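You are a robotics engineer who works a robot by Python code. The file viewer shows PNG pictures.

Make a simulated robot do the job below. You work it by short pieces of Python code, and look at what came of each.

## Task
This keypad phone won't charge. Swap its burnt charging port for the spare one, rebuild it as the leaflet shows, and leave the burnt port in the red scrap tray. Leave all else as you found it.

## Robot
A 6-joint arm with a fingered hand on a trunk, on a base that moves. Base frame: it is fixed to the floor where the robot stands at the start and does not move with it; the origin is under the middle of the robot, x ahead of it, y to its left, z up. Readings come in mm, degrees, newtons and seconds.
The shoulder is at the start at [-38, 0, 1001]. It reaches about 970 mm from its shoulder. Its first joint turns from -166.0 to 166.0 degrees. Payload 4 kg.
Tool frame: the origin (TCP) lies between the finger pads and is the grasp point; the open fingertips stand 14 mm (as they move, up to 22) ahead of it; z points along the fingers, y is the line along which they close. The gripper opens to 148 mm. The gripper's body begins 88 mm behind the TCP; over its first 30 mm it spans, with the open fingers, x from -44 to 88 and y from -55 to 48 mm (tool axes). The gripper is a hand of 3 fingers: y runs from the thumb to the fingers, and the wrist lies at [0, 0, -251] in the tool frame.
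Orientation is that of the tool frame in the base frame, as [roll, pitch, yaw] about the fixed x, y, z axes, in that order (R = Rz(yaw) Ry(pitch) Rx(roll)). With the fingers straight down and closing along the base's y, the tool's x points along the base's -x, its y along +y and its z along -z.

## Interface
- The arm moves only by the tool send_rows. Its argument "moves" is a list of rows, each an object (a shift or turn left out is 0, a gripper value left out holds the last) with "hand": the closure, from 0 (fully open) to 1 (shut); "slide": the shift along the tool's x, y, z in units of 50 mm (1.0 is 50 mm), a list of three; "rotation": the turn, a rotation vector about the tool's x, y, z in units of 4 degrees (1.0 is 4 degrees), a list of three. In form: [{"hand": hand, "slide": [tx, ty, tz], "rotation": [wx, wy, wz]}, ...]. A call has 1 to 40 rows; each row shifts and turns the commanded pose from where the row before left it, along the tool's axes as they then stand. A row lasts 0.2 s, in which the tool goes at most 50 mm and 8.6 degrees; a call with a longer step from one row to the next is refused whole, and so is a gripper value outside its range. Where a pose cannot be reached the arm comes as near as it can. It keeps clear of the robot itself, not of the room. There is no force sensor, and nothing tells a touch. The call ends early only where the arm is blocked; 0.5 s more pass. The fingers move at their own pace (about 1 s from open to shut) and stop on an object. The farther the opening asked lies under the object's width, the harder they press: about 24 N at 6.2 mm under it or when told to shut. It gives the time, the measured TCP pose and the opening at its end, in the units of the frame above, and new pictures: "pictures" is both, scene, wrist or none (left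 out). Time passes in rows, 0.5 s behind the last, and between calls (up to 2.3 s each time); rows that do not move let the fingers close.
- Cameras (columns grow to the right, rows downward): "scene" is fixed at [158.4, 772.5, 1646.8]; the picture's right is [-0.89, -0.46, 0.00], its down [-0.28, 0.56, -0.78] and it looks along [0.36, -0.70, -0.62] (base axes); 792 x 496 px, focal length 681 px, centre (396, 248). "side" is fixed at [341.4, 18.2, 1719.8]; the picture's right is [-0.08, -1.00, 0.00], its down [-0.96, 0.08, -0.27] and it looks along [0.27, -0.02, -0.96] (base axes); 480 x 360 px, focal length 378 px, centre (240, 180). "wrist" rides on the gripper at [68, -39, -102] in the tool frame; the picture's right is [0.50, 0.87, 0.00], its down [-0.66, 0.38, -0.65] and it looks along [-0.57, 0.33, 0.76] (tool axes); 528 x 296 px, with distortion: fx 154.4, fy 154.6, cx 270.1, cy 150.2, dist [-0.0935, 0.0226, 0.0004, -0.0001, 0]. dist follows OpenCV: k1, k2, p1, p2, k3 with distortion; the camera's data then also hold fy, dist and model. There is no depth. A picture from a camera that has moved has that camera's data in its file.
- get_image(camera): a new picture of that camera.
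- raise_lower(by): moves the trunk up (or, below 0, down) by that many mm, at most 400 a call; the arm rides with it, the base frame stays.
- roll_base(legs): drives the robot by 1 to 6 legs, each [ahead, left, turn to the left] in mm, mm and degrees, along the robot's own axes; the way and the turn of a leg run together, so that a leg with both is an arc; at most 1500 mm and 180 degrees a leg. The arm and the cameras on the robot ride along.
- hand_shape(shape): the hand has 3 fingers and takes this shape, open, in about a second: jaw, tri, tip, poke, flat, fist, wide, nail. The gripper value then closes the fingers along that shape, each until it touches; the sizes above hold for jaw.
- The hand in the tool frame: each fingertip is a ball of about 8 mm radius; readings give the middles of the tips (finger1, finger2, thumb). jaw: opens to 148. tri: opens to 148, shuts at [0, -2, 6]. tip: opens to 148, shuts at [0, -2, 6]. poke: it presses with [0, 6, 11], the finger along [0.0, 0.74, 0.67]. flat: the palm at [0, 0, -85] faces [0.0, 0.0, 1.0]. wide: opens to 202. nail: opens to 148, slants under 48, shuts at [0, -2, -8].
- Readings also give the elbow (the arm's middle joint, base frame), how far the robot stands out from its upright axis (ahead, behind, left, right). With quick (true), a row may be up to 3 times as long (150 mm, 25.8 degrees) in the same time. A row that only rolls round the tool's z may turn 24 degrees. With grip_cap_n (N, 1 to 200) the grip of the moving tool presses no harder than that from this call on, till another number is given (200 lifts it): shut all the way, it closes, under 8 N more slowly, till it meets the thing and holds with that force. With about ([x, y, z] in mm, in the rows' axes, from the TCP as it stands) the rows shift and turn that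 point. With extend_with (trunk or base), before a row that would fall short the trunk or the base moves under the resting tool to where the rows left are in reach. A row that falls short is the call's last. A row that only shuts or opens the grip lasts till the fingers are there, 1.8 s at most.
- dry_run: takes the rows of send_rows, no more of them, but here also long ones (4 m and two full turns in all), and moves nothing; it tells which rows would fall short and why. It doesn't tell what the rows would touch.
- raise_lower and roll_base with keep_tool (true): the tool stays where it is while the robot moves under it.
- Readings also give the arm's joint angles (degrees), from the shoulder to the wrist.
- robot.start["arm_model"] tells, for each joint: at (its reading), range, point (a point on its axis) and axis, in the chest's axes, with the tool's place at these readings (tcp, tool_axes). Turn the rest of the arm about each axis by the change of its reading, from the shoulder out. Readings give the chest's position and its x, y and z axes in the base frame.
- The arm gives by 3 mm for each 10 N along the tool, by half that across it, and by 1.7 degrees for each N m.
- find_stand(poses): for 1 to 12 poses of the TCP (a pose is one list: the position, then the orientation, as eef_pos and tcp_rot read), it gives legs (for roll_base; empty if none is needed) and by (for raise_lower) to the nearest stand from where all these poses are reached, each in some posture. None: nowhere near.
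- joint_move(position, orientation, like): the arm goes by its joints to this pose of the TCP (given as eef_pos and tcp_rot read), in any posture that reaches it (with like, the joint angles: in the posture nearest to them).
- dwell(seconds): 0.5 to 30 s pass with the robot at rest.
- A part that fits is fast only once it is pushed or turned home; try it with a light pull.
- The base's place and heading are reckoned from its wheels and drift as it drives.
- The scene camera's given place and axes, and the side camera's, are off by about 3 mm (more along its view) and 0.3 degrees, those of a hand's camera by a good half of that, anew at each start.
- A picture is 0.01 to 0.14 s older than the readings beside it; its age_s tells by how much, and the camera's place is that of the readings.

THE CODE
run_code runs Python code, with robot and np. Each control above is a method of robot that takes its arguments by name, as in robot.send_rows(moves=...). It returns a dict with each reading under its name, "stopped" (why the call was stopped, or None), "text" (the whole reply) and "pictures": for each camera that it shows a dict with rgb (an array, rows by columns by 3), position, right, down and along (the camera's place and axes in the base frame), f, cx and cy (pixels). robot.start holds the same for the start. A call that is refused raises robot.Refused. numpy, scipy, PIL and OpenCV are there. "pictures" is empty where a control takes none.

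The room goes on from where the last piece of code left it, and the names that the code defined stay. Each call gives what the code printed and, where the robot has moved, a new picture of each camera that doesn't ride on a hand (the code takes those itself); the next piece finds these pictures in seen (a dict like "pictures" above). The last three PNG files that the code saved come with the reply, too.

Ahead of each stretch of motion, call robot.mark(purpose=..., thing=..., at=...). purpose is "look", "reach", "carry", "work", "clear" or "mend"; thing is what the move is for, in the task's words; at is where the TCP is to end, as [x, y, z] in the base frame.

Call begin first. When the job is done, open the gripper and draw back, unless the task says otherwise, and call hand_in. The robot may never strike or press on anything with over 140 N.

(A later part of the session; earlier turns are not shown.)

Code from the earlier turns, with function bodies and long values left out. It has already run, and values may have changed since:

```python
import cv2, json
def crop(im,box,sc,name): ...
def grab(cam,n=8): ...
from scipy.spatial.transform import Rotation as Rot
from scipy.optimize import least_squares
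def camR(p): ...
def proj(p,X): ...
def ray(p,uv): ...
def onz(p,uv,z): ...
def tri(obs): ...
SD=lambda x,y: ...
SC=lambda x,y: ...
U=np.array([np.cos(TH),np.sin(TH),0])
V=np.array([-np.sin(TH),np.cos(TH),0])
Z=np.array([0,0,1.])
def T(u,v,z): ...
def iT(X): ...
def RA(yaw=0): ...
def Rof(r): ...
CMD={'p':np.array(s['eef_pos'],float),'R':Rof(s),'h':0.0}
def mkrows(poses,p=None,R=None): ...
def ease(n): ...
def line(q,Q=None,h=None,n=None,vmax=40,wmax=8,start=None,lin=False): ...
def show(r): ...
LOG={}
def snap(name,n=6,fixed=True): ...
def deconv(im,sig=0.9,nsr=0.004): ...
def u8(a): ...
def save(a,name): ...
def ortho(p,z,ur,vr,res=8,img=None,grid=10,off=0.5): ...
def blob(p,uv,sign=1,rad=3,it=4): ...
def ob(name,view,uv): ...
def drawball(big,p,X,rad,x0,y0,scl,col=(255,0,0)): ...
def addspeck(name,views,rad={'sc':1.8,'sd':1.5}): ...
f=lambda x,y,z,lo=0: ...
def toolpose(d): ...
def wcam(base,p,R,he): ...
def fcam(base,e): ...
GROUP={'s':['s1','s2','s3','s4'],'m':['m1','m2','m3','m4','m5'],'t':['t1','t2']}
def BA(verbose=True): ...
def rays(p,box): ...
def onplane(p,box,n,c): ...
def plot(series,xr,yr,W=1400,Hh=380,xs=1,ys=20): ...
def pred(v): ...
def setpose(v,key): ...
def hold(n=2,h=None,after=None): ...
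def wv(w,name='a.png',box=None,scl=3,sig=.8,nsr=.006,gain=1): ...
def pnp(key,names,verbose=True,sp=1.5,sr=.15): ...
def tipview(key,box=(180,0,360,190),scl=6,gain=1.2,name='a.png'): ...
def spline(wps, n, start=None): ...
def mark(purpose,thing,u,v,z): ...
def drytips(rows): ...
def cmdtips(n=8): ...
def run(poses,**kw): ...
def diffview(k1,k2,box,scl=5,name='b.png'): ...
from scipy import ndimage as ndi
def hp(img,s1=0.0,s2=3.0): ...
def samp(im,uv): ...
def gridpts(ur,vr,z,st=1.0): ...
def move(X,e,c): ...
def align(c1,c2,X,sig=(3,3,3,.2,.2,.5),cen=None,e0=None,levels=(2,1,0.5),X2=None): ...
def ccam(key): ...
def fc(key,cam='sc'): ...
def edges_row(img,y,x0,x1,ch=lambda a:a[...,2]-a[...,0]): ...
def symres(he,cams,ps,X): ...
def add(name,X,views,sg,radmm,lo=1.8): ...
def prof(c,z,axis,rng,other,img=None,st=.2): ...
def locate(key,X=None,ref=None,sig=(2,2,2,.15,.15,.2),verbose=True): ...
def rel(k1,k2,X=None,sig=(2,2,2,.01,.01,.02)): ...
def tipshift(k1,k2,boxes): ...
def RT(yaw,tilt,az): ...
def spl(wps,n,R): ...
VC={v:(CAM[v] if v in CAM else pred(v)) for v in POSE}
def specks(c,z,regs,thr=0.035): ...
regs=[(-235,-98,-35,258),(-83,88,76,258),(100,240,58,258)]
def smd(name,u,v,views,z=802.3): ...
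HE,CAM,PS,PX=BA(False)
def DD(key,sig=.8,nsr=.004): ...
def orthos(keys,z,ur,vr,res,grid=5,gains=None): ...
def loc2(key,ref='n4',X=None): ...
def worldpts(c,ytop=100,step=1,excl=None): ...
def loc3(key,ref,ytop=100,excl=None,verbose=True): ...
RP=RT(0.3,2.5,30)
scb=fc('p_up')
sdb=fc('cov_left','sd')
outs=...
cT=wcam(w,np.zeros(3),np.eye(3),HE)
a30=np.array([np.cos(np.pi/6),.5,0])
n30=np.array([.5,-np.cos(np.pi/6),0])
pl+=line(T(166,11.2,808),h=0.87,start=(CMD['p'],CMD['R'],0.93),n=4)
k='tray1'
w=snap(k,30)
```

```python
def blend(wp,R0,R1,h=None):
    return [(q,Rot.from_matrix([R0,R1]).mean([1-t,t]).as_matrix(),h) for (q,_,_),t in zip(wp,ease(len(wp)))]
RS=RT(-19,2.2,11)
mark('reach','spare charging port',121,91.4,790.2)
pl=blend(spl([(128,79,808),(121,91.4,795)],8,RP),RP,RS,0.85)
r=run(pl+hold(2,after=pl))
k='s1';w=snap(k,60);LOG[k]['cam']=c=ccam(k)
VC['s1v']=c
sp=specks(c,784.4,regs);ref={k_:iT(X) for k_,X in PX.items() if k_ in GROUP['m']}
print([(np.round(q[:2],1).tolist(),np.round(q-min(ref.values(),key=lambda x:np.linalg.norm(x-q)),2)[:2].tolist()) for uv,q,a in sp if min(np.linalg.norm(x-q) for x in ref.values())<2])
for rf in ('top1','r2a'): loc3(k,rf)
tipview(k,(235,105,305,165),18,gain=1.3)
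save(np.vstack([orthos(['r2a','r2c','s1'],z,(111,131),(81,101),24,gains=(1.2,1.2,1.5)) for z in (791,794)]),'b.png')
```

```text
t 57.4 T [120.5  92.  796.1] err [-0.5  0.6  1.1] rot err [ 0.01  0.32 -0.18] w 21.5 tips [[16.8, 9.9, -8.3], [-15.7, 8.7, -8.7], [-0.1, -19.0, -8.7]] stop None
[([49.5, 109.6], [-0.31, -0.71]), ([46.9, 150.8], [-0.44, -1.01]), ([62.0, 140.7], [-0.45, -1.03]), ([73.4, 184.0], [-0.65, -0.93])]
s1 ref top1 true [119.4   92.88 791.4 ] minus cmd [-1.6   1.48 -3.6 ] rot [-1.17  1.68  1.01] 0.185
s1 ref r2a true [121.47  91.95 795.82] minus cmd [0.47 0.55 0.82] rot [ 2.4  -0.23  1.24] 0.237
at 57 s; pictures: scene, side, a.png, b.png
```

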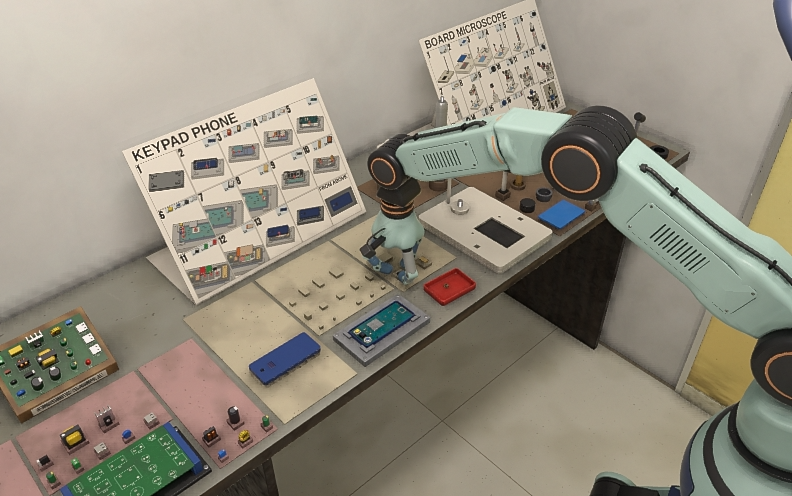

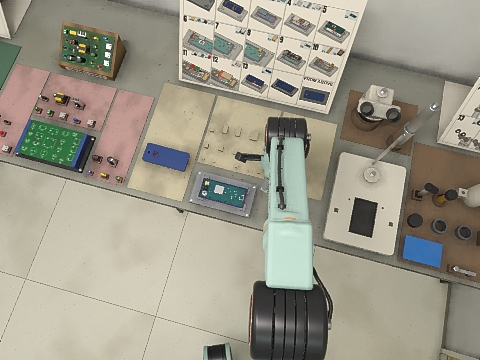

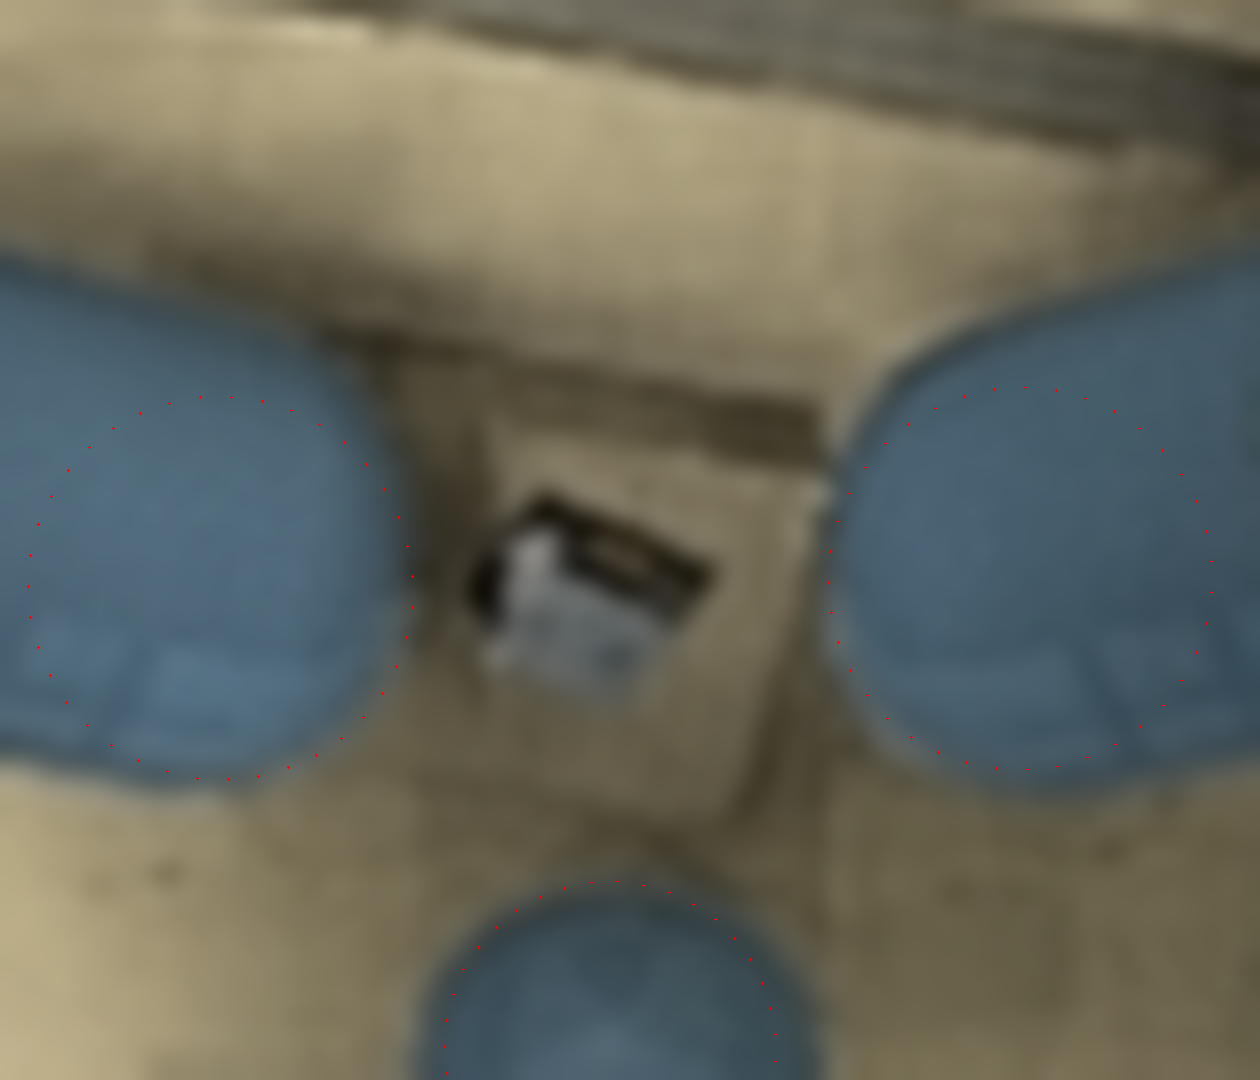

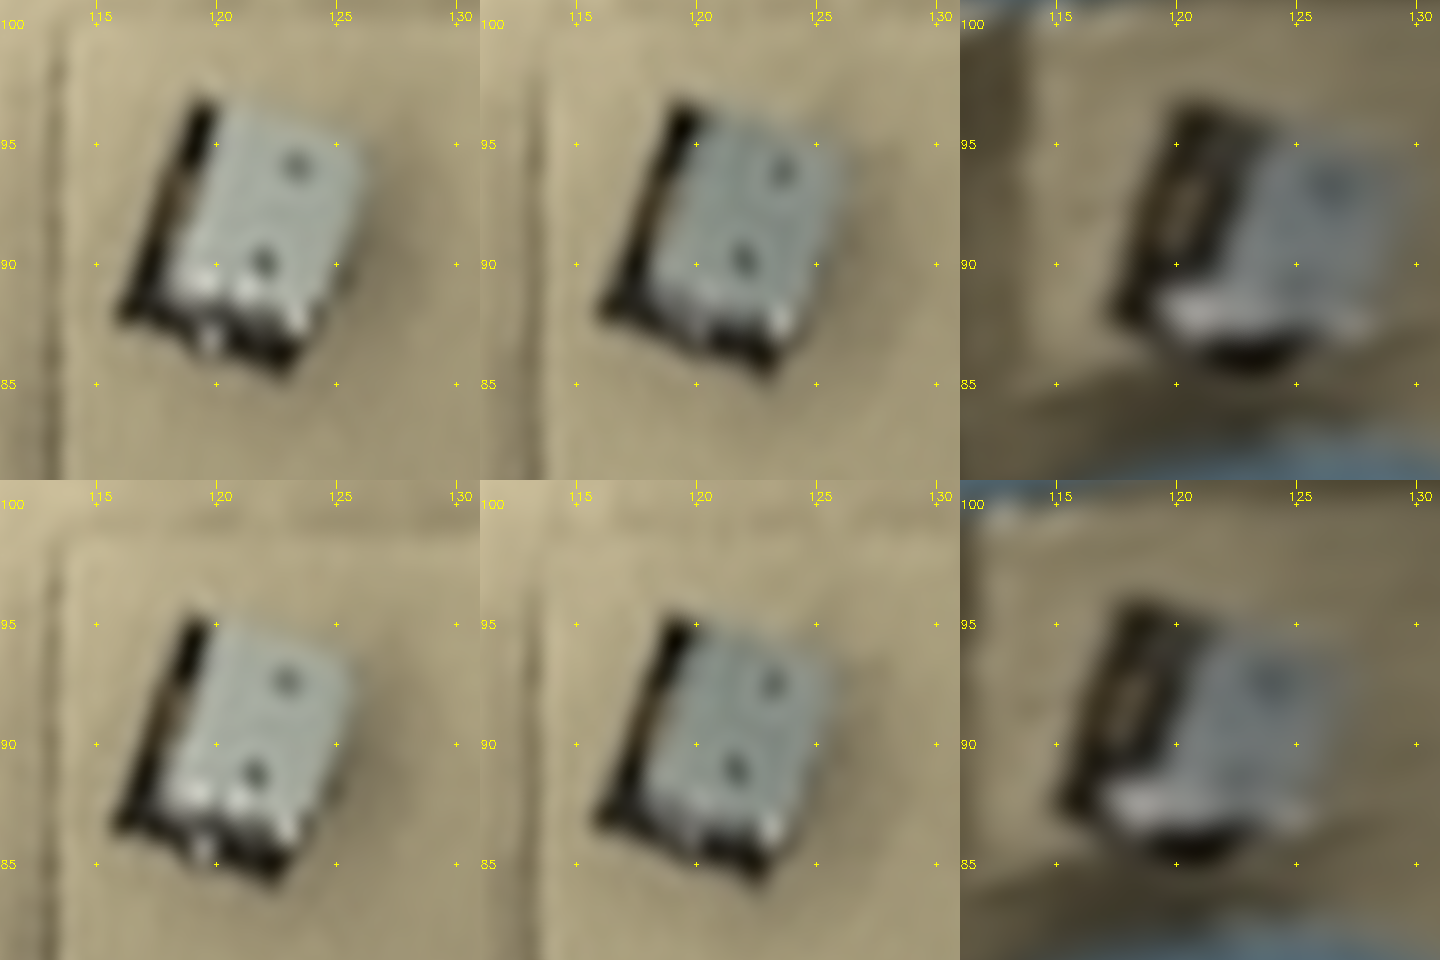

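```python
def pnps(key,extra={},verbose=True,gate=2.2):
    d=LOG[key];p,R=d['cmd']['p'],d['cmd']['R'];w=d['w']
    cam=lambda e:wcam(w,p+e[0]*U+e[1]*V+e[2]*Z,Rot.from_rotvec(e[3]*U+e[4]*V+e[5]*Z,degrees=True).as_matrix()@R,HE)
    e=np.zeros(6);sp=specks(cam(e),784.4,regs,.025)
    for it,g in enumerate((gate,1.0)):
        c=cam(e);M=[]
        for uv,q,a in sp:
            X=onz(c,uv,784.4);dd=np.linalg.norm(MAP-X,axis=1);i=dd.argmin()
            if dd[i]<g: M.append((MAP[i],uv))
        M+=[(PX[k_],uv) for k_,uv in extra.items()]
        A=np.array([m[0] for m in M]);B=np.array([m[1] for m in M])
        so=least_squares(lambda e:np.r_[e[:3]/.8,e[3:]/.25,(proj(cam(e),A)-B).ravel()/.25],e,loss='soft_l1');e=so.x
    c=cam(e);d['cam']=c;d['p']=p+e[0]*U+e[1]*V+e[2]*Z;d['R']=Rot.from_rotvec(e[3]*U+e[4]*V+e[5]*Z,degrees=True).as_matrix()@R
    if verbose: print(key,'true',iT(d['p']),'minus cmd',e,'n',len(M),'rms',np.sqrt(((proj(c,A)-B)**2).mean()),'sd',np.sqrt(np.diag(np.linalg.inv(so.jac.T@so.jac))))
    return c
pts=[]
for v in ('top1','r2a','r2c','n1','n2','n4','br_up','c2'):
    pts+=[(onz(CAM[v],uv,784.4),1/np.linalg.norm(onz(CAM[v],uv,784.4)-CAM[v]['position'])**4) for uv,q,a in specks(CAM[v],784.4,regs,.025)]
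MAP=[];A=np.array([x[0] for x in pts]);Wt=np.array([x[1] for x in pts]);left=np.ones(len(A),bool)
for i in np.argsort(-Wt):
    if left[i]:
        m=left&(np.linalg.norm(A-A[i],axis=1)<1.2);MAP.append((A[m]*Wt[m,None]).sum(0)/Wt[m].sum());left&=~m
MAP=np.array(MAP);print(len(MAP))
c=ccam('s1');uv=proj(c,PX['s2']);b=blob(LOG['s1']['w'],uv,1,6,8);print(uv,b)
c=pnps('s1',{'s2':b})
wv(LOG['s1']['w'],'a.png')
save(np.vstack([orthos(['r2a','r2c','s1'],z,(111,131),(81,101),24,gains=(1.2,1.2,1.5)) for z in (791,794)]),'b.png')
```

```text
154
[209.88  73.33] [208.12  71.35]
s1 true [121.3   92.01 795.42] minus cmd [ 0.3   0.61  0.42 -0.07  0.03 -0.11] n 27 rms 0.3392792489322841 sd [0.08 0.11 0.25 0.1  0.12 0.04]
at 57 s; pictures: a.png, b.png
```

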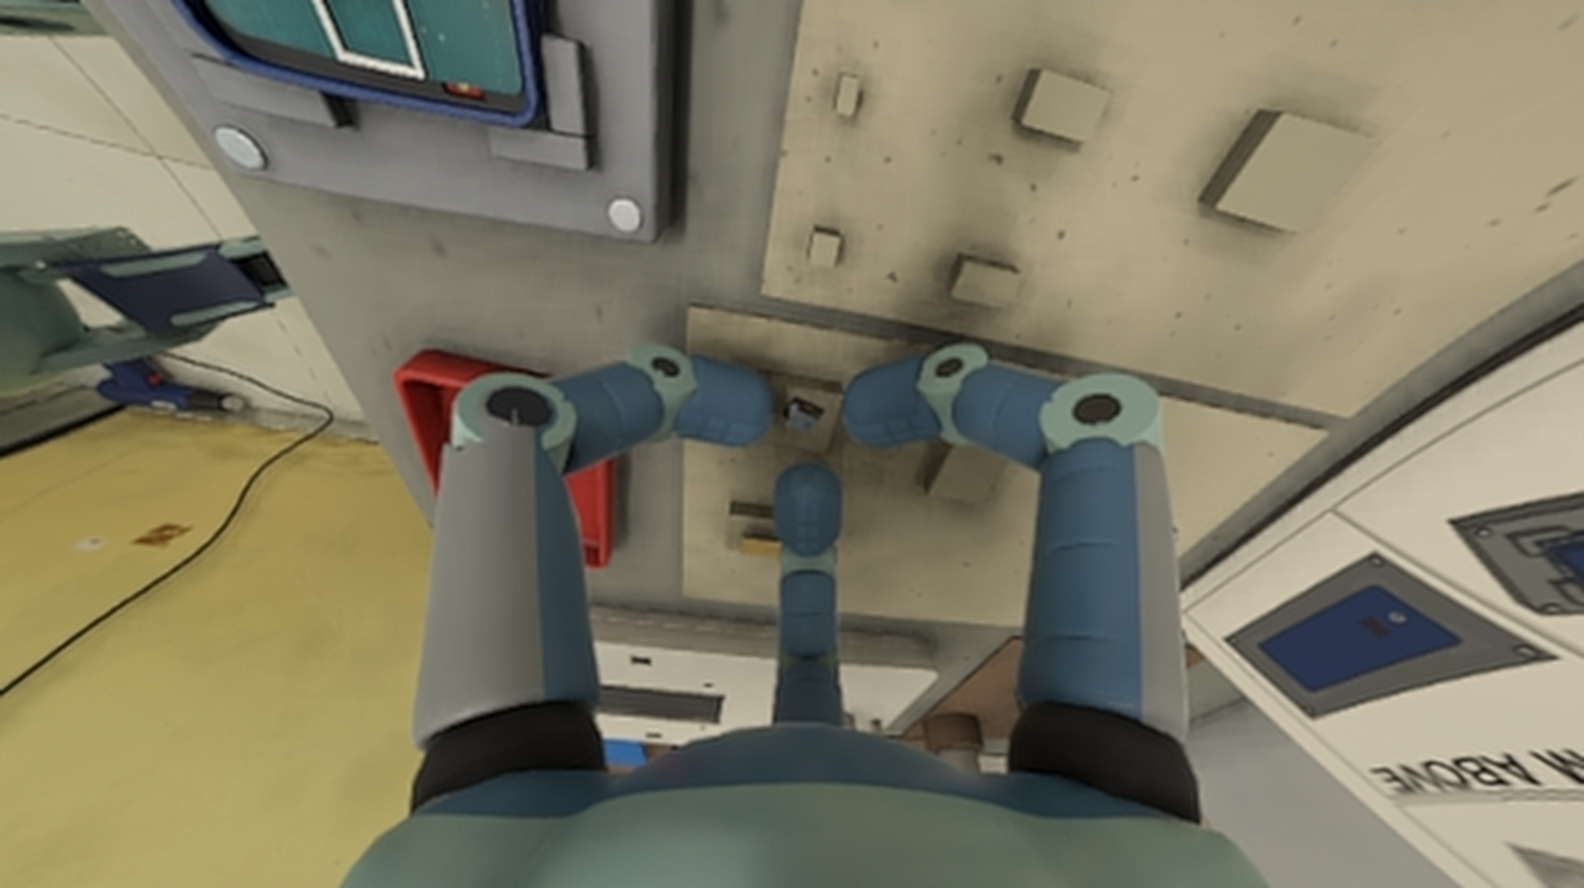

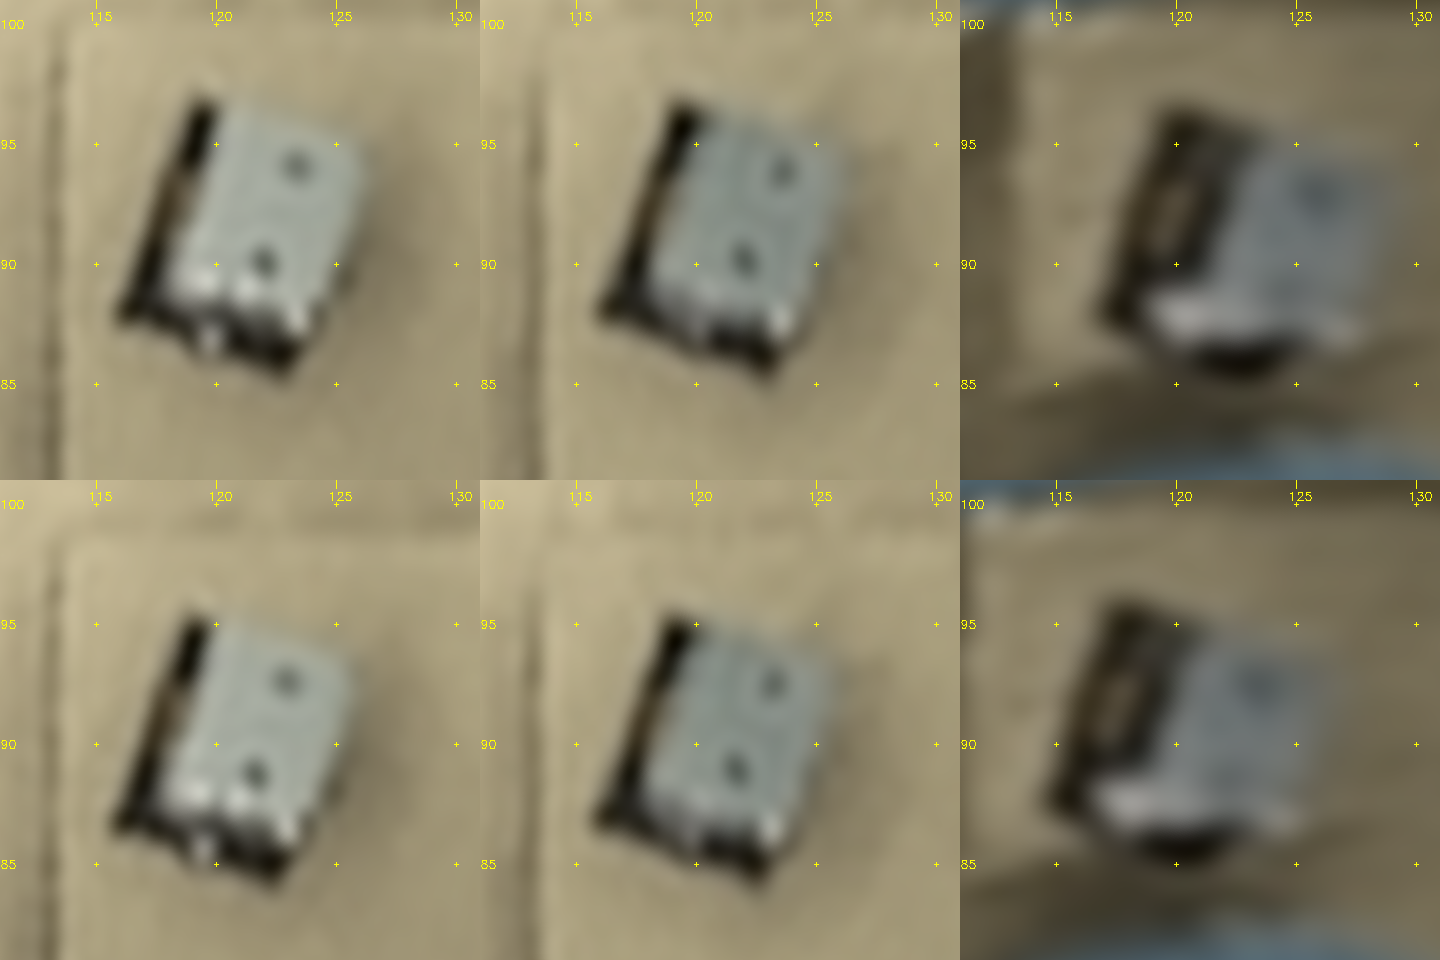

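```python
def edgefit(c,z,cen,yaw,axis,pos,span,sign,img=None,ch=lambda a:a.mean(-1),hw=1.3):
    """edge near local coordinate pos along axis ('a': along the port, 'b': across); returns its place and its turn in degrees"""
    img=c['avg'] if img is None else img
    ea=np.cos(np.radians(yaw))*U+np.sin(np.radians(yaw))*V;eb=np.cross(Z,ea);n,t=(ea,eb) if axis=='a' else (eb,ea)
    ts=np.arange(span[0],span[1]+.01,.25);ss=np.arange(pos-hw,pos+hw+.01,.05)
    X=T(cen[0],cen[1],z)+ts[:,None,None]*t+ss[None,:,None]*n;q=(proj(c,X)-.5).astype(np.float32)
    I=ch(cv2.remap(img.astype(np.float32),q[...,0],q[...,1],cv2.INTER_CUBIC));g=np.clip(sign*np.gradient(ndi.gaussian_filter1d(I,2,axis=1),axis=1),0,None)
    g=np.clip(g-.4*g.max(1,keepdims=True),0,None);sp_=(g*ss).sum(1)/g.sum(1);k_,b_=np.polyfit(ts,sp_,1)
    return round(b_,2),round(yaw+(-1 if axis=='a' else 1)*np.degrees(np.arctan(k_)),1)
SPC=(121.2,91.0)
for k in ('r2a','r2c','s1'):
    c=LOG[k]['cam'];D=DD(k,.7,.006)
    print(k,'back',edgefit(c,791.2,SPC,-19,'a',-3.9,(-3.6,3.6),-1,D),'shell back',edgefit(c,794.3,SPC,-19,'a',-2.3,(-2,3),1,D),'near',edgefit(c,791.2,SPC,-19,'b',-4.7,(-3,3),-1,D),'front',edgefit(c,794.2,SPC,-19,'a',3.8,(-2.5,3),-1,D,ch=lambda a:a[...,2]-a[...,0]),'far',edgefit(c,793.8,SPC,-19,'b',4.2,(-1.5,3),-1,D,ch=lambda a:a[...,2]-a[...,0]))
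c=LOG['top1']['cam'];D=DD('top1',.7,.006);SE=(49.55,8.35)
for nm,ax,pos,sg in (('in back','a',-4.2,-1),('in front','a',4.2,1),('in near','b',-5,-1),('in far','b',5,1),('out back','a',-5.6,1),('out front','a',5.6,-1),('out near','b',-6.5,1),('out far','b',6.5,-1)):
    print(nm,edgefit(c,802.4,SE,0,ax,pos,(-3.5,3.5),sg,D,ch=lambda a:a[...,2],hw=1.0))
```

```text
r2a back (np.float64(-4.03), np.float64(-19.1)) shell back (np.float64(-2.36), np.float64(-17.1)) near (np.float64(-4.89), np.float64(-19.3)) front (np.float64(4.08), np.float64(-16.7)) far (np.float64(3.95), np.float64(-18.4))
r2c back (np.float64(-3.9), np.float64(-19.0)) shell back (np.float64(-2.41), np.float64(-21.4)) near (np.float64(-4.98), np.float64(-18.7)) front (np.float64(4.1), np.float64(-18.2)) far (np.float64(3.91), np.float64(-17.2))
s1 back (np.float64(-3.61), np.float64(-17.7)) shell back (np.float64(-1.77), np.float64(-19.9)) near (np.float64(-5.29), np.float64(-24.6)) front (np.float64(4.21), np.float64(-18.1)) far (np.float64(3.99), np.float64(-19.3))
in back (np.float64(-4.18), np.float64(-1.1))
in front (np.float64(4.25), np.float64(2.5))
in near (np.float64(-5.3), np.float64(0.9))
in far (np.float64(5.01), np.float64(-0.1))
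out back (np.float64(-5.49), np.float64(-0.6))
out front (np.float64(5.64), np.float64(0.0))
out near (np.float64(-6.66), np.float64(-0.4))
out far (np.float64(6.4), np.float64(-0.1))
at 57 s; pictures: none, as the robot has not moved
```

```python
SPC=np.array([121.22,90.84]);RS=RT(-18.6,2.2,11)
pl=line(T(120.92,90.25,790.35),RS,n=3)
r=run(pl+hold(2,after=pl))
k='s2';w=snap(k,50,False);c=ccam(k);b=blob(w,proj(c,PX['s2'])+[-1.7,-2],1,6,8);pnps(k,{'s2':b});c=loc3(k,'s1')
print(tipshift('s1',k,[(215,114,232,130),(305,114,322,130),(260,174,279,192)]))
D=DD(k,.7,.006)
print('back',edgefit(c,791.2,SPC,-18.7,'a',-3.9,(-3.6,3.6),-1,D),'near',edgefit(c,791.2,SPC,-18.7,'b',-4.9,(-1,3),-1,D),'front',edgefit(c,794.2,SPC,-18.7,'a',3.8,(-2.5,3),-1,D,ch=lambda a:a[...,2]-a[...,0]),'far',edgefit(c,793.8,SPC,-18.7,'b',4.2,(-1.5,3),-1,D,ch=lambda a:a[...,2]-a[...,0]))
a=wv(LOG['p2']['w'],None,(250,125,290,157),20,gain=2);b=wv(w,None,(250,125,290,157),20,gain=1.6)
for im in (a,b):
    for x in range(0,800,100): cv2.line(im,(x,0),(x,640),(255,255,0),1)
    for y in range(0,640,100): cv2.line(im,(0,y),(800,y),(255,255,0),1)
save(np.hstack([a,b]),'a.png')
```

```text
t 58.5 T [121.86  90.57 789.4 ] err [ 0.94  0.32 -0.95] rot err [-0.08  0.36 -0.09] w 21.5 tips [[16.8, 9.9, -8.3], [-15.7, 8.7, -8.7], [-0.1, -19.0, -8.7]] stop None
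s2 true [121.63  90.91 790.28] minus cmd [ 0.71  0.66 -0.07  0.04  0.23 -0.02] n 25 rms 0.3674505061817036 sd [0.08 0.11 0.23 0.09 0.11 0.05]
s2 ref s1 true [121.63  90.85 790.61] minus cmd [0.71 0.6  0.26] rot [ 0.    0.11 -0.  ] 0.955
[array([0.01, 0.02]), array([-0.03,  0.05]), array([ 0.17, -0.02])]
back (np.float64(-3.71), np.float64(-18.3)) near (np.float64(-4.95), np.float64(-16.7)) front (np.float64(4.07), np.float64(-19.3)) far (np.float64(3.94), np.float64(-15.5))
at 59 s; pictures: scene, side, a.png
```

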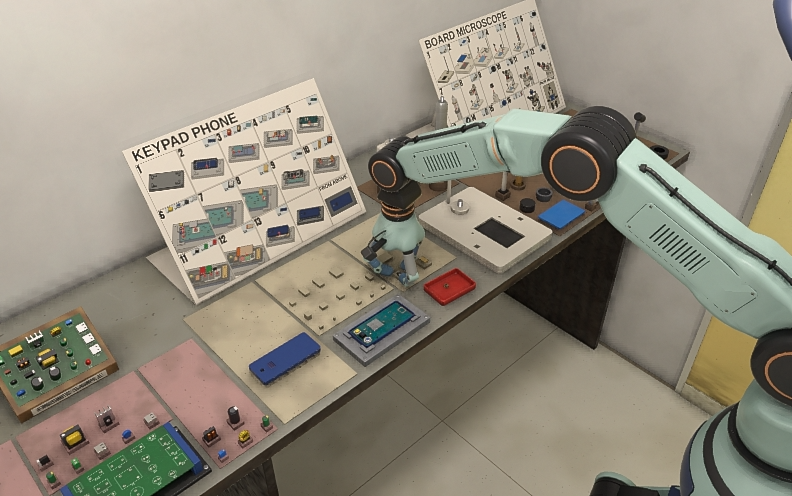

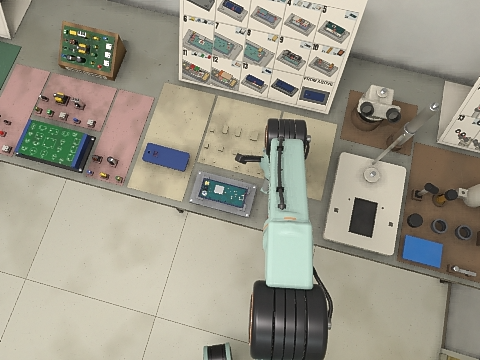

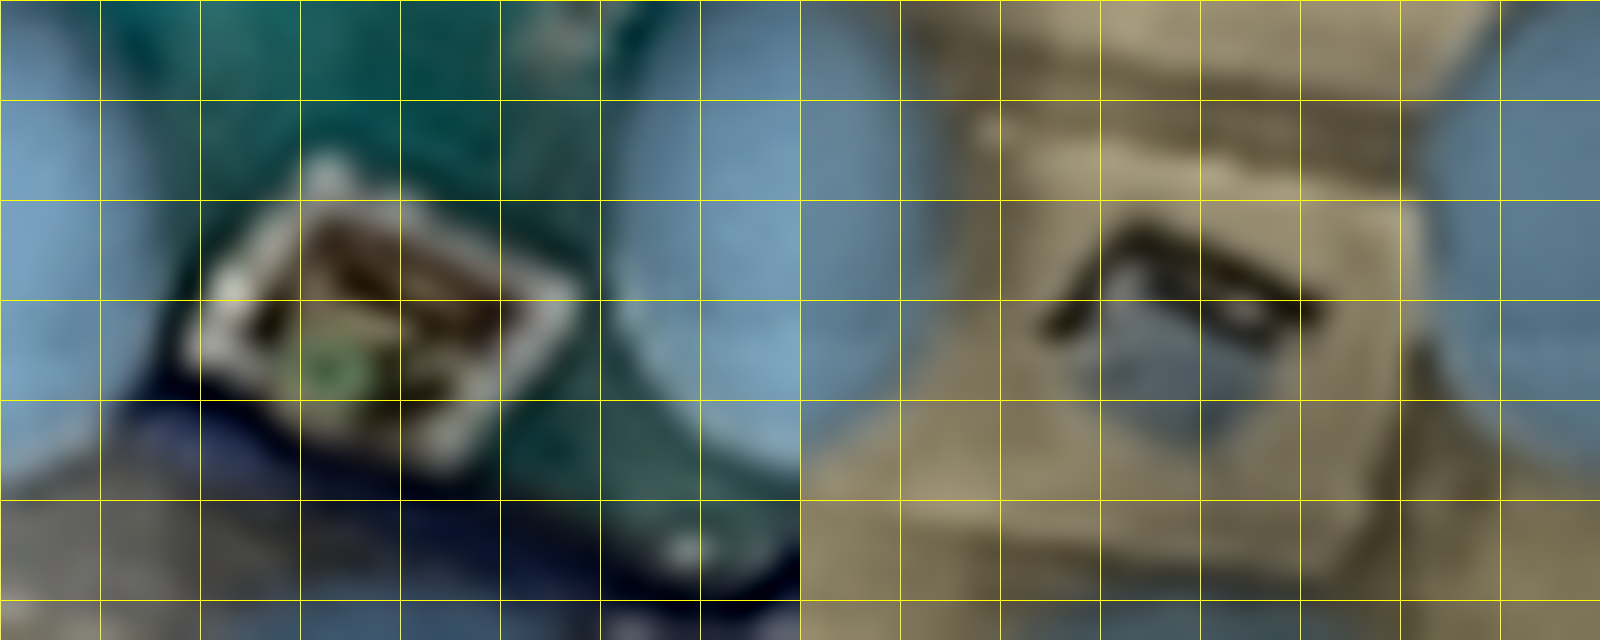

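```python
r=run([(T(120.8,90.3,790.4),RS,None)]+[(T(120.8,90.3,790.4),RS,1.0)]+[(T(120.8,90.3,790.4),RS,None)]*2,grip_cap_n=5)
k='s_grip';w=snap(k,30,False);c=loc3(k,'s2')
JC=[(225,119,243,135),(295,119,313,135),(260,163,279,182)]
print(tipshift('p_grip',k,JC))
mark('carry','spare charging port',120.8,90.3,812)
pl=[(T(120.8,90.3,z),RS,None) for z in (792,797,805,811)]
r=run(pl+hold(1,after=pl))
k='s_up';w=snap(k,30);print(tipshift('p_up',k,JC),tipshift('s_grip',k,JC))
save(np.hstack([wv(LOG[x]['w'],None,(240,100,300,160),13,gain=1.7) for x in ('s_grip','s_up')]),'a.png');crop(LOG[k]['sc']['rgb'],(370,240,430,295),16,'c.png')
```

```text
t 60.2 T [121.82  90.67 790.6 ] err [1.02 0.37 0.2 ] rot err [-0.08  0.36 -0.09] w 2.5 tips [[9.4, 4.9, -7.7], [-8.0, 4.5, -6.6], [0.7, -9.1, -7.9]] stop None
s_grip ref s2 true [121.65  90.75 791.15] minus cmd [0.85 0.45 0.75] rot [-0.    0.11  0.  ] 0.992
[array([0.52, 0.27]), array([ 1.83, -0.58]), array([-0.11, -0.45])]
t 61.4 T [121.49  91.61 812.7 ] err [0.69 1.31 1.7 ] rot err [-0.08  0.36 -0.09] w 2.4 tips [[9.4, 4.9, -7.7], [-8.4, 3.6, -6.6], [0.7, -9.1, -7.9]] stop None
[array([0.85, 0.36]), array([ 1.85, -0.38]), array([-0.27, -0.18])] [array([0.22, 0.06]), array([0.03, 0.03]), array([0.01, 0.01])]
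at 61 s; pictures: scene, side, a.png, c.png
```

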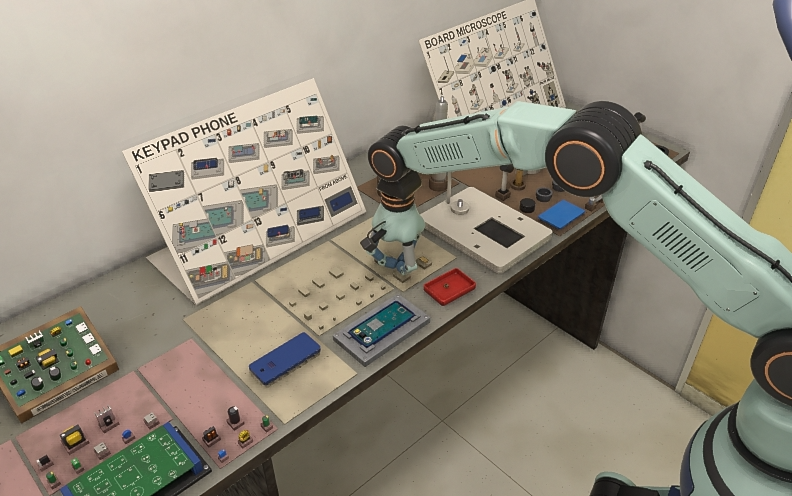

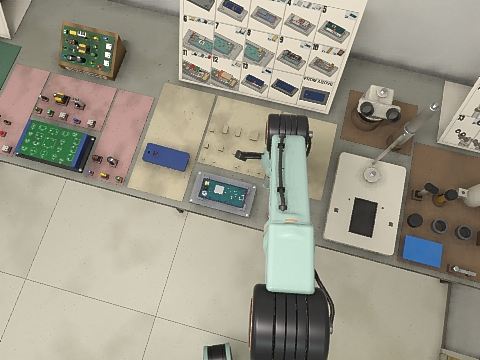

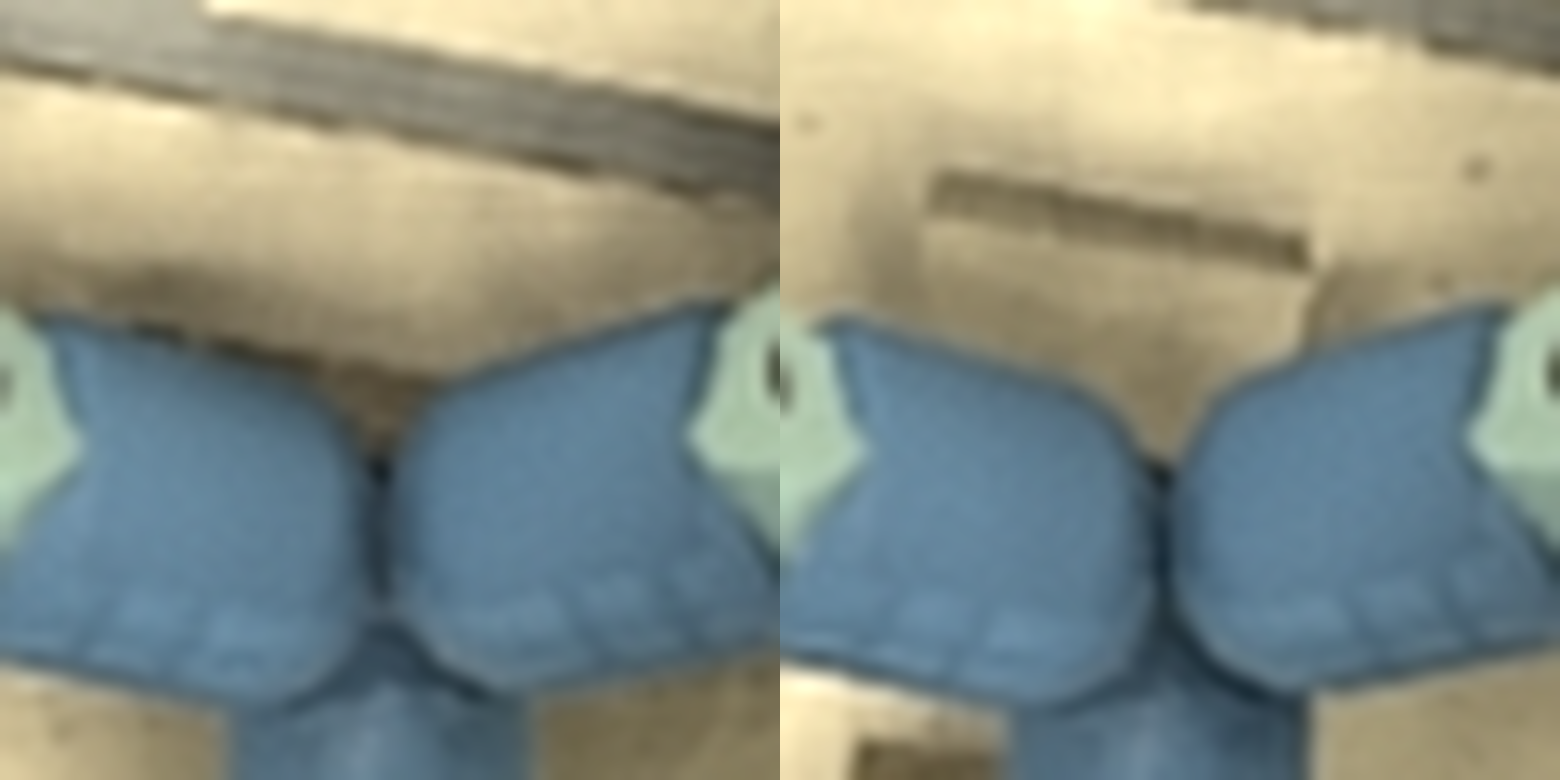

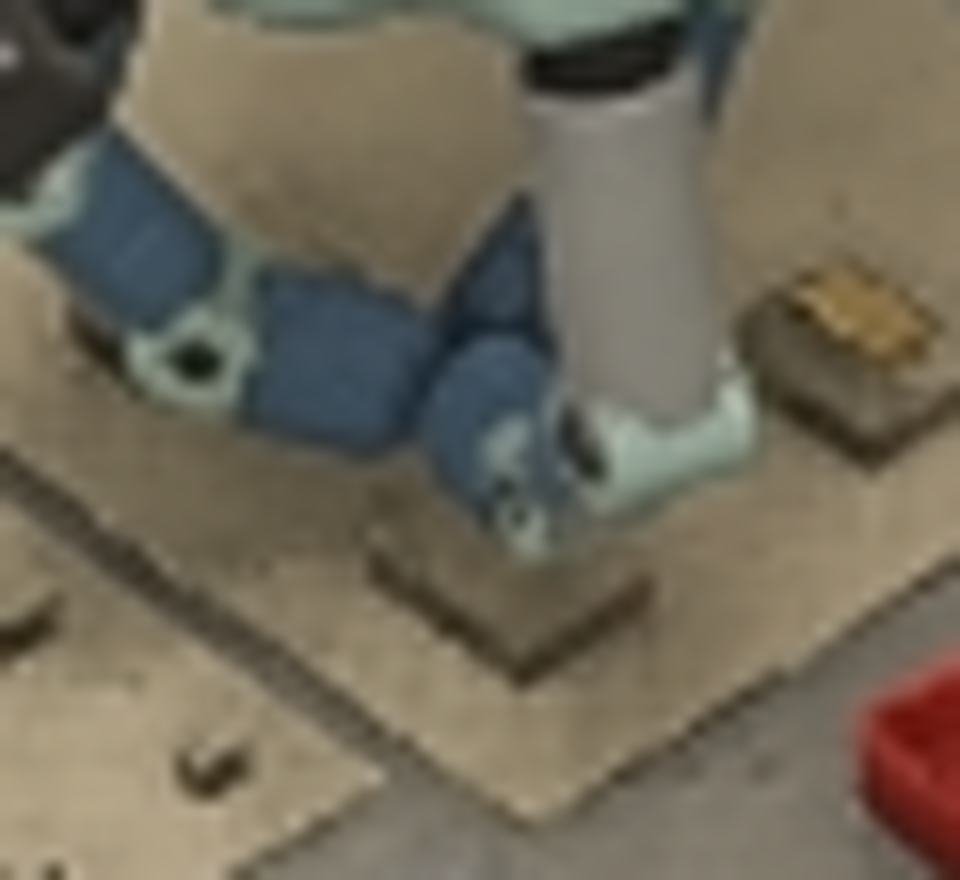

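```python
LOG['s_up']['w']=w=grab('wrist',100)
def big(key,box,scl,gain,sig=.8,nsr=.002,g=0.7):
    d_=deconv(LOG[key]['w']['avg'],sig,nsr)[box[1]:box[3],box[0]:box[2]]*gain
    o=u8(255*np.clip(cv2.resize(d_,None,fx=scl,fy=scl,interpolation=cv2.INTER_LANCZOS4)/255,0,1)**g)
    for x in range(box[0],box[2]):
        if x%5==0: cv2.line(o,((x-box[0])*scl,0),((x-box[0])*scl,o.shape[0]),(255,255,0),1);cv2.putText(o,str(x),((x-box[0])*scl+2,12),0,.4,(255,0,0))
    for y in range(box[1],box[3]):
        if y%5==0: cv2.line(o,(0,(y-box[1])*scl),(o.shape[1],(y-box[1])*scl),(255,255,0),1);cv2.putText(o,str(y),(0,(y-box[1])*scl-2),0,.4,(255,0,0))
    return o
bx=(258,127,280,155)
save(np.vstack([np.hstack([big(k_,bx,22,g_) for k_,g_ in (('s2',1.5),('s_grip',2),('s_up',2))]),np.hstack([big(k_,bx,22,g_) for k_,g_ in (('p2',2),('p_grip',2),('p_up',2))])]),'a.png')
for k_ in ('s_grip','s_up'):
    print(k_);print(np.round(deconv(LOG[k_]['w']['avg'],.8,.002)[131:141,265:274,0]).astype(int))
```

```text
s_grip
[[42 48 51 54 51 48 45 44 47]
 [40 38 43 54 56 53 47 44 45]
 [40 37 40 46 43 44 46 45 47]
 [44 37 38 40 36 40 43 44 49]
 [50 40 35 25 24 38 43 47 51]
 [52 41 39 26 14 36 43 47 51]
 [53 46 35 32 23 37 41 47 52]
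 [50 45 34 29 27 36 39 46 50]
 [53 44 36 28 28 36 39 46 53]
 [53 43 33 27 30 35 38 45 51]]
s_up
[[58 70 78 78 77 76 76 68 52]
 [46 59 72 78 76 76 73 58 50]
 [45 46 63 78 77 77 64 50 50]
 [49 42 53 66 72 71 52 46 52]
 [51 44 38 40 48 56 46 47 52]
 [52 48 38 28 17 37 44 48 51]
 [53 46 39 34 20 36 44 47 51]
 [53 46 37 31 29 36 40 46 52]
 [52 49 37 29 26 36 38 45 52]
 [53 47 37 28 18 34 37 44 52]]
at 61 s; pictures: a.png
```

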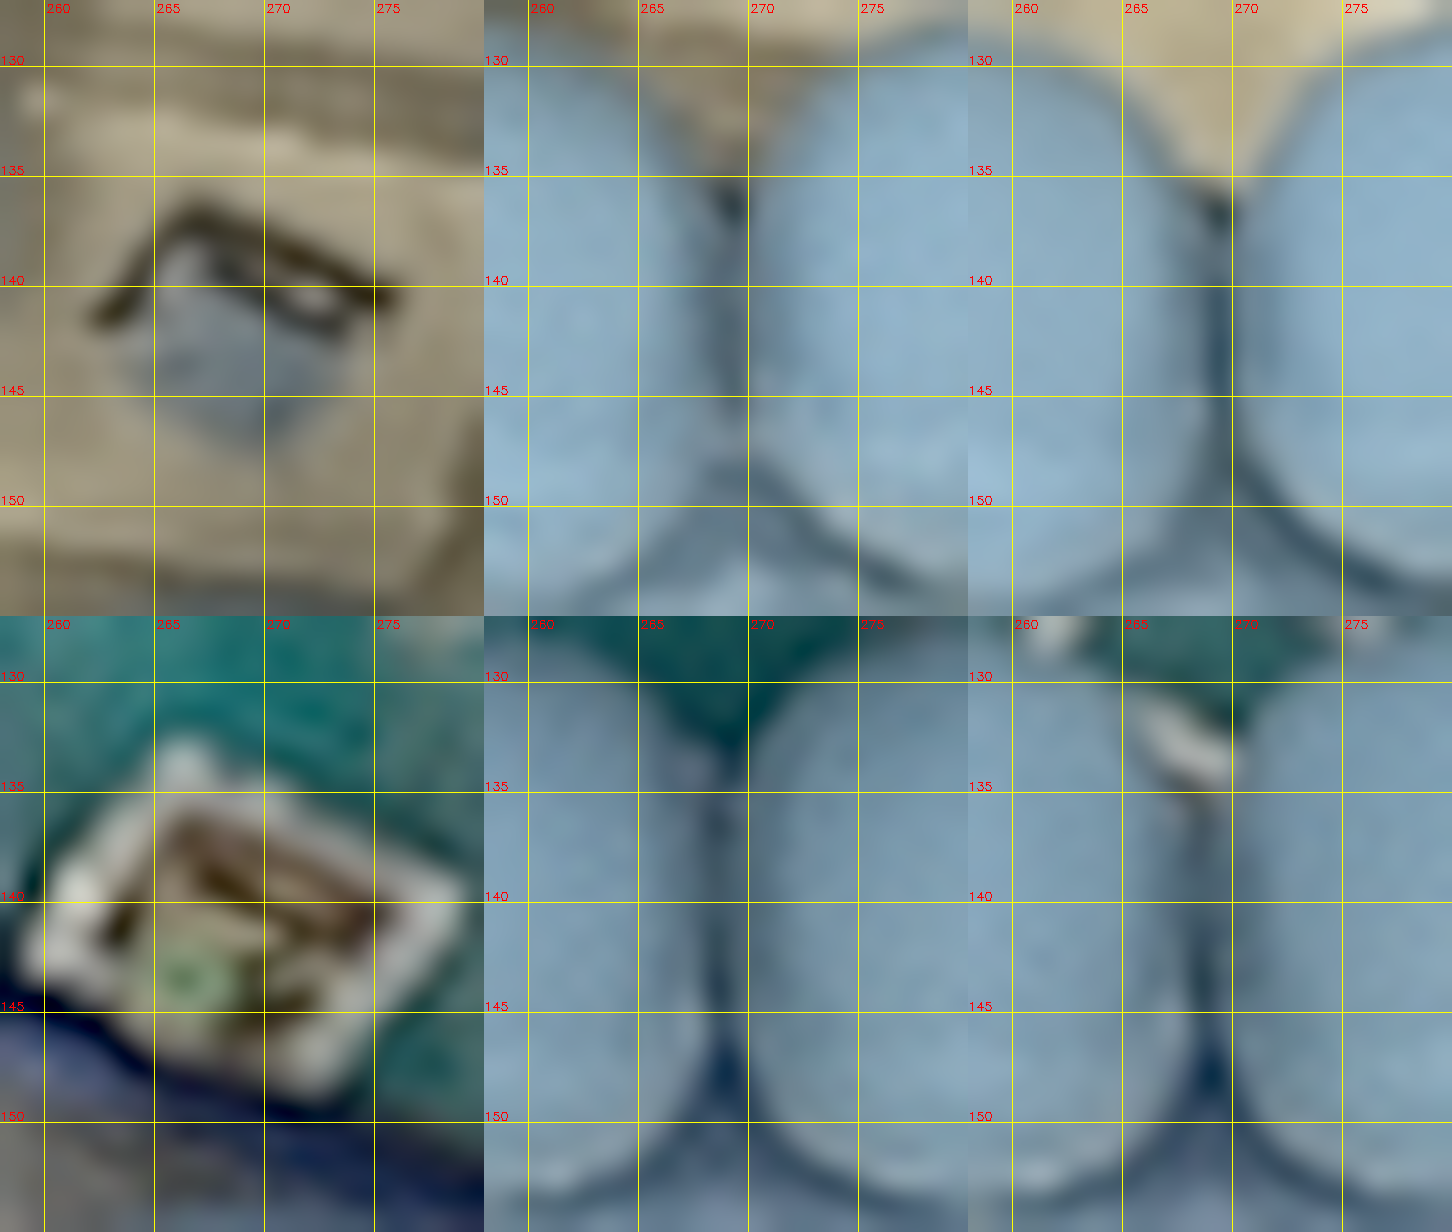

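```python
def edge_y(c,cen,yaw,a,z,x=269.5):
    ea=np.cos(np.radians(yaw))*U+np.sin(np.radians(yaw))*V;eb=np.cross(Z,ea)
    q=proj(c,T(cen[0],cen[1],z)+a*ea+np.linspace(-5,5,21)[:,None]*eb);return round(float(np.interp(x,q[:,0],q[:,1])),2),q[0].round(2)
SE=np.array([49.6,8.22])
for k_ in ('p2','p_grip'): print(k_,'port bottom',edge_y(LOG[k_]['cam'],SE,0,-4.0,801.5),'seat inner top',edge_y(LOG[k_]['cam'],SE,0,-4.2,802.4))
for k_ in ('s2','s_grip'): print(k_,edge_y(LOG[k_]['cam'],SPC,-18.7,-4.0,791.1))
print(np.round(deconv(LOG['s2']['w']['avg'],.8,.002)[133:141,265:274,0]).astype(int))
print(np.round(deconv(LOG['p2']['w']['avg'],.8,.002)[131:141,265:274,2]).astype(int))
c=LOG['p2']['cam'];D=DD('p2',.7,.006)
for nm,ax,pos,sg,sp_ in (('in back','a',-4.2,-1,(-3.5,3.5)),('in near','b',-5,-1,(-3,2)),('out far','b',6.5,-1,(-4,2)),('out near','b',-6.5,1,(-4,3)),('out back','a',-5.6,1,(-3,5))): print(nm,edgefit(c,802.4,SE,0,ax,pos,sp_,sg,D,ch=lambda a:a[...,2] if nm[0]=='i' else a[...,0],hw=1.3))
# tips: shift of the blue outlines
def tipsil(k1,k2):
    out=[]
    for (x0,y0,x1,y1) in ((250,140,268,157),(271,140,289,157),(255,152,284,170),(225,119,243,135),(295,119,313,135)):
        f=lambda k:cv2.GaussianBlur(((LOG[k]['w']['avg'][...,2]-LOG[k]['w']['avg'][...,0])/(LOG[k]['w']['avg'].sum(2)+1)).astype(np.float32),(0,0),.6)[...,None]
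        a,b=f(k1),f(k2);ys,xs=np.mgrid[y0:y1,x0:x1];q=np.c_[xs.ravel()+.5,ys.ravel()+.5];A=samp(a,q).ravel()
        best=max(((np.corrcoef(A,samp(b,q+[dx,dy]).ravel())[0,1],dx,dy) for dx in np.arange(-2.5,2.51,.1) for dy in np.arange(-2,2.01,.1)));out.append(np.round(best,2).tolist())
    return out
print(tipsil('p_up','s_up'))
```

```text
p2 port bottom (136.58, array([266.3 , 135.12])) seat inner top (137.04, array([266.41, 135.63]))
p_grip port bottom (136.1, array([266.11, 134.56])) seat inner top (136.56, array([266.22, 135.06]))
s2 (136.33, array([266.42, 134.91]))
s_grip (135.87, array([266.57, 134.52]))
[[102 102 101 102 104 106  96  78  77]
 [ 96  94  92  94  99 101  99  99 102]
 [ 88  76  76  86  95  96  96  96  95]
 [ 69  43  38  55  73  81  89  93  94]
 [ 40  24  20  24  32  44  64  78  88]
 [ 42  54  34  24  30  27  23  38  60]
 [ 63  63  35  18  31  38  35  30  21]
 [ 65  65  55  39  24  23  50  61  30]]
[[36 34 34 37 41 39 35 32 34]
 [42 48 40 33 35 37 39 38 33]
 [63 73 53 35 33 28 28 32 33]
 [65 69 59 45 48 46 32 25 29]
 [60 51 53 57 65 61 41 28 25]
 [42 21 25 36 45 53 48 42 37]
 [27 14 16 22 19 28 38 48 51]
 [29 21  7 12 18 22 21 26 38]
 [38 29 10  3 11 29 30 22 18]
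 [36 38 37 27 14 13 15 21 14]]
in back (np.float64(-4.37), np.float64(-2.2))
in near (np.float64(-5.27), np.float64(-0.6))
out far (np.float64(6.55), np.float64(-1.4))
out near (np.float64(-7.19), np.float64(-1.6))
out back (np.float64(-6.26), np.float64(-2.1))
[[0.97, -0.4, 0.9], [0.99, -0.3, 0.1], [0.97, -0.1, -0.4], [0.68, 1.9, 2.0], [0.53, 1.6, 2.0]]
at 61 s; pictures: none, as the robot has not moved
```

```python
RI=RT(0.1,2.2,30)
mark('carry','spare charging port',50.3,8.5,801)
pl=blend(spl([(58,18,815),(50.2,8.6,804)],10,RS),RS,RI)
r=run(pl+hold(2,after=pl))
k='i1';w=snap(k,40,False)
for rf in ('n4','p2','p1'): loc3(k,rf)
print(Rot.from_matrix(LOG[k]['R']@RA(0).T).as_rotvec(degrees=True)@np.array([U,V,Z]).T, Rot.from_matrix(LOG['s_grip']['R']@RA(-18.7).T).as_rotvec(degrees=True)@np.array([U,V,Z]).T)
save(big(k,(250,120,290,155),28,2.2),'a.png')
```

```text
t 63.8 T [ 49.81   8.83 803.9 ] err [-0.39  0.23 -0.1 ] rot err [-0.1   0.01  0.12] w 2.5 tips [[9.4, 4.9, -7.7], [-8.1, 5.6, -6.4], [0.7, -9.1, -7.9]] stop None
i1 ref n4 true [ 50.5    8.84 803.42] minus cmd [ 0.3   0.24 -0.58] rot [0.   0.13 0.13] 0.981
i1 ref p2 true [ 50.51   8.84 803.42] minus cmd [ 0.31  0.24 -0.58] rot [0.   0.14 0.13] 0.985
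i1 ref p1 true [ 50.5    8.85 803.4 ] minus cmd [ 0.3   0.25 -0.6 ] rot [-0.01  0.12  0.12] 0.986
[ 1.09 -1.78  0.22] [ 0.41 -2.05  0.1 ]
at 64 s; pictures: scene, side, a.png
```

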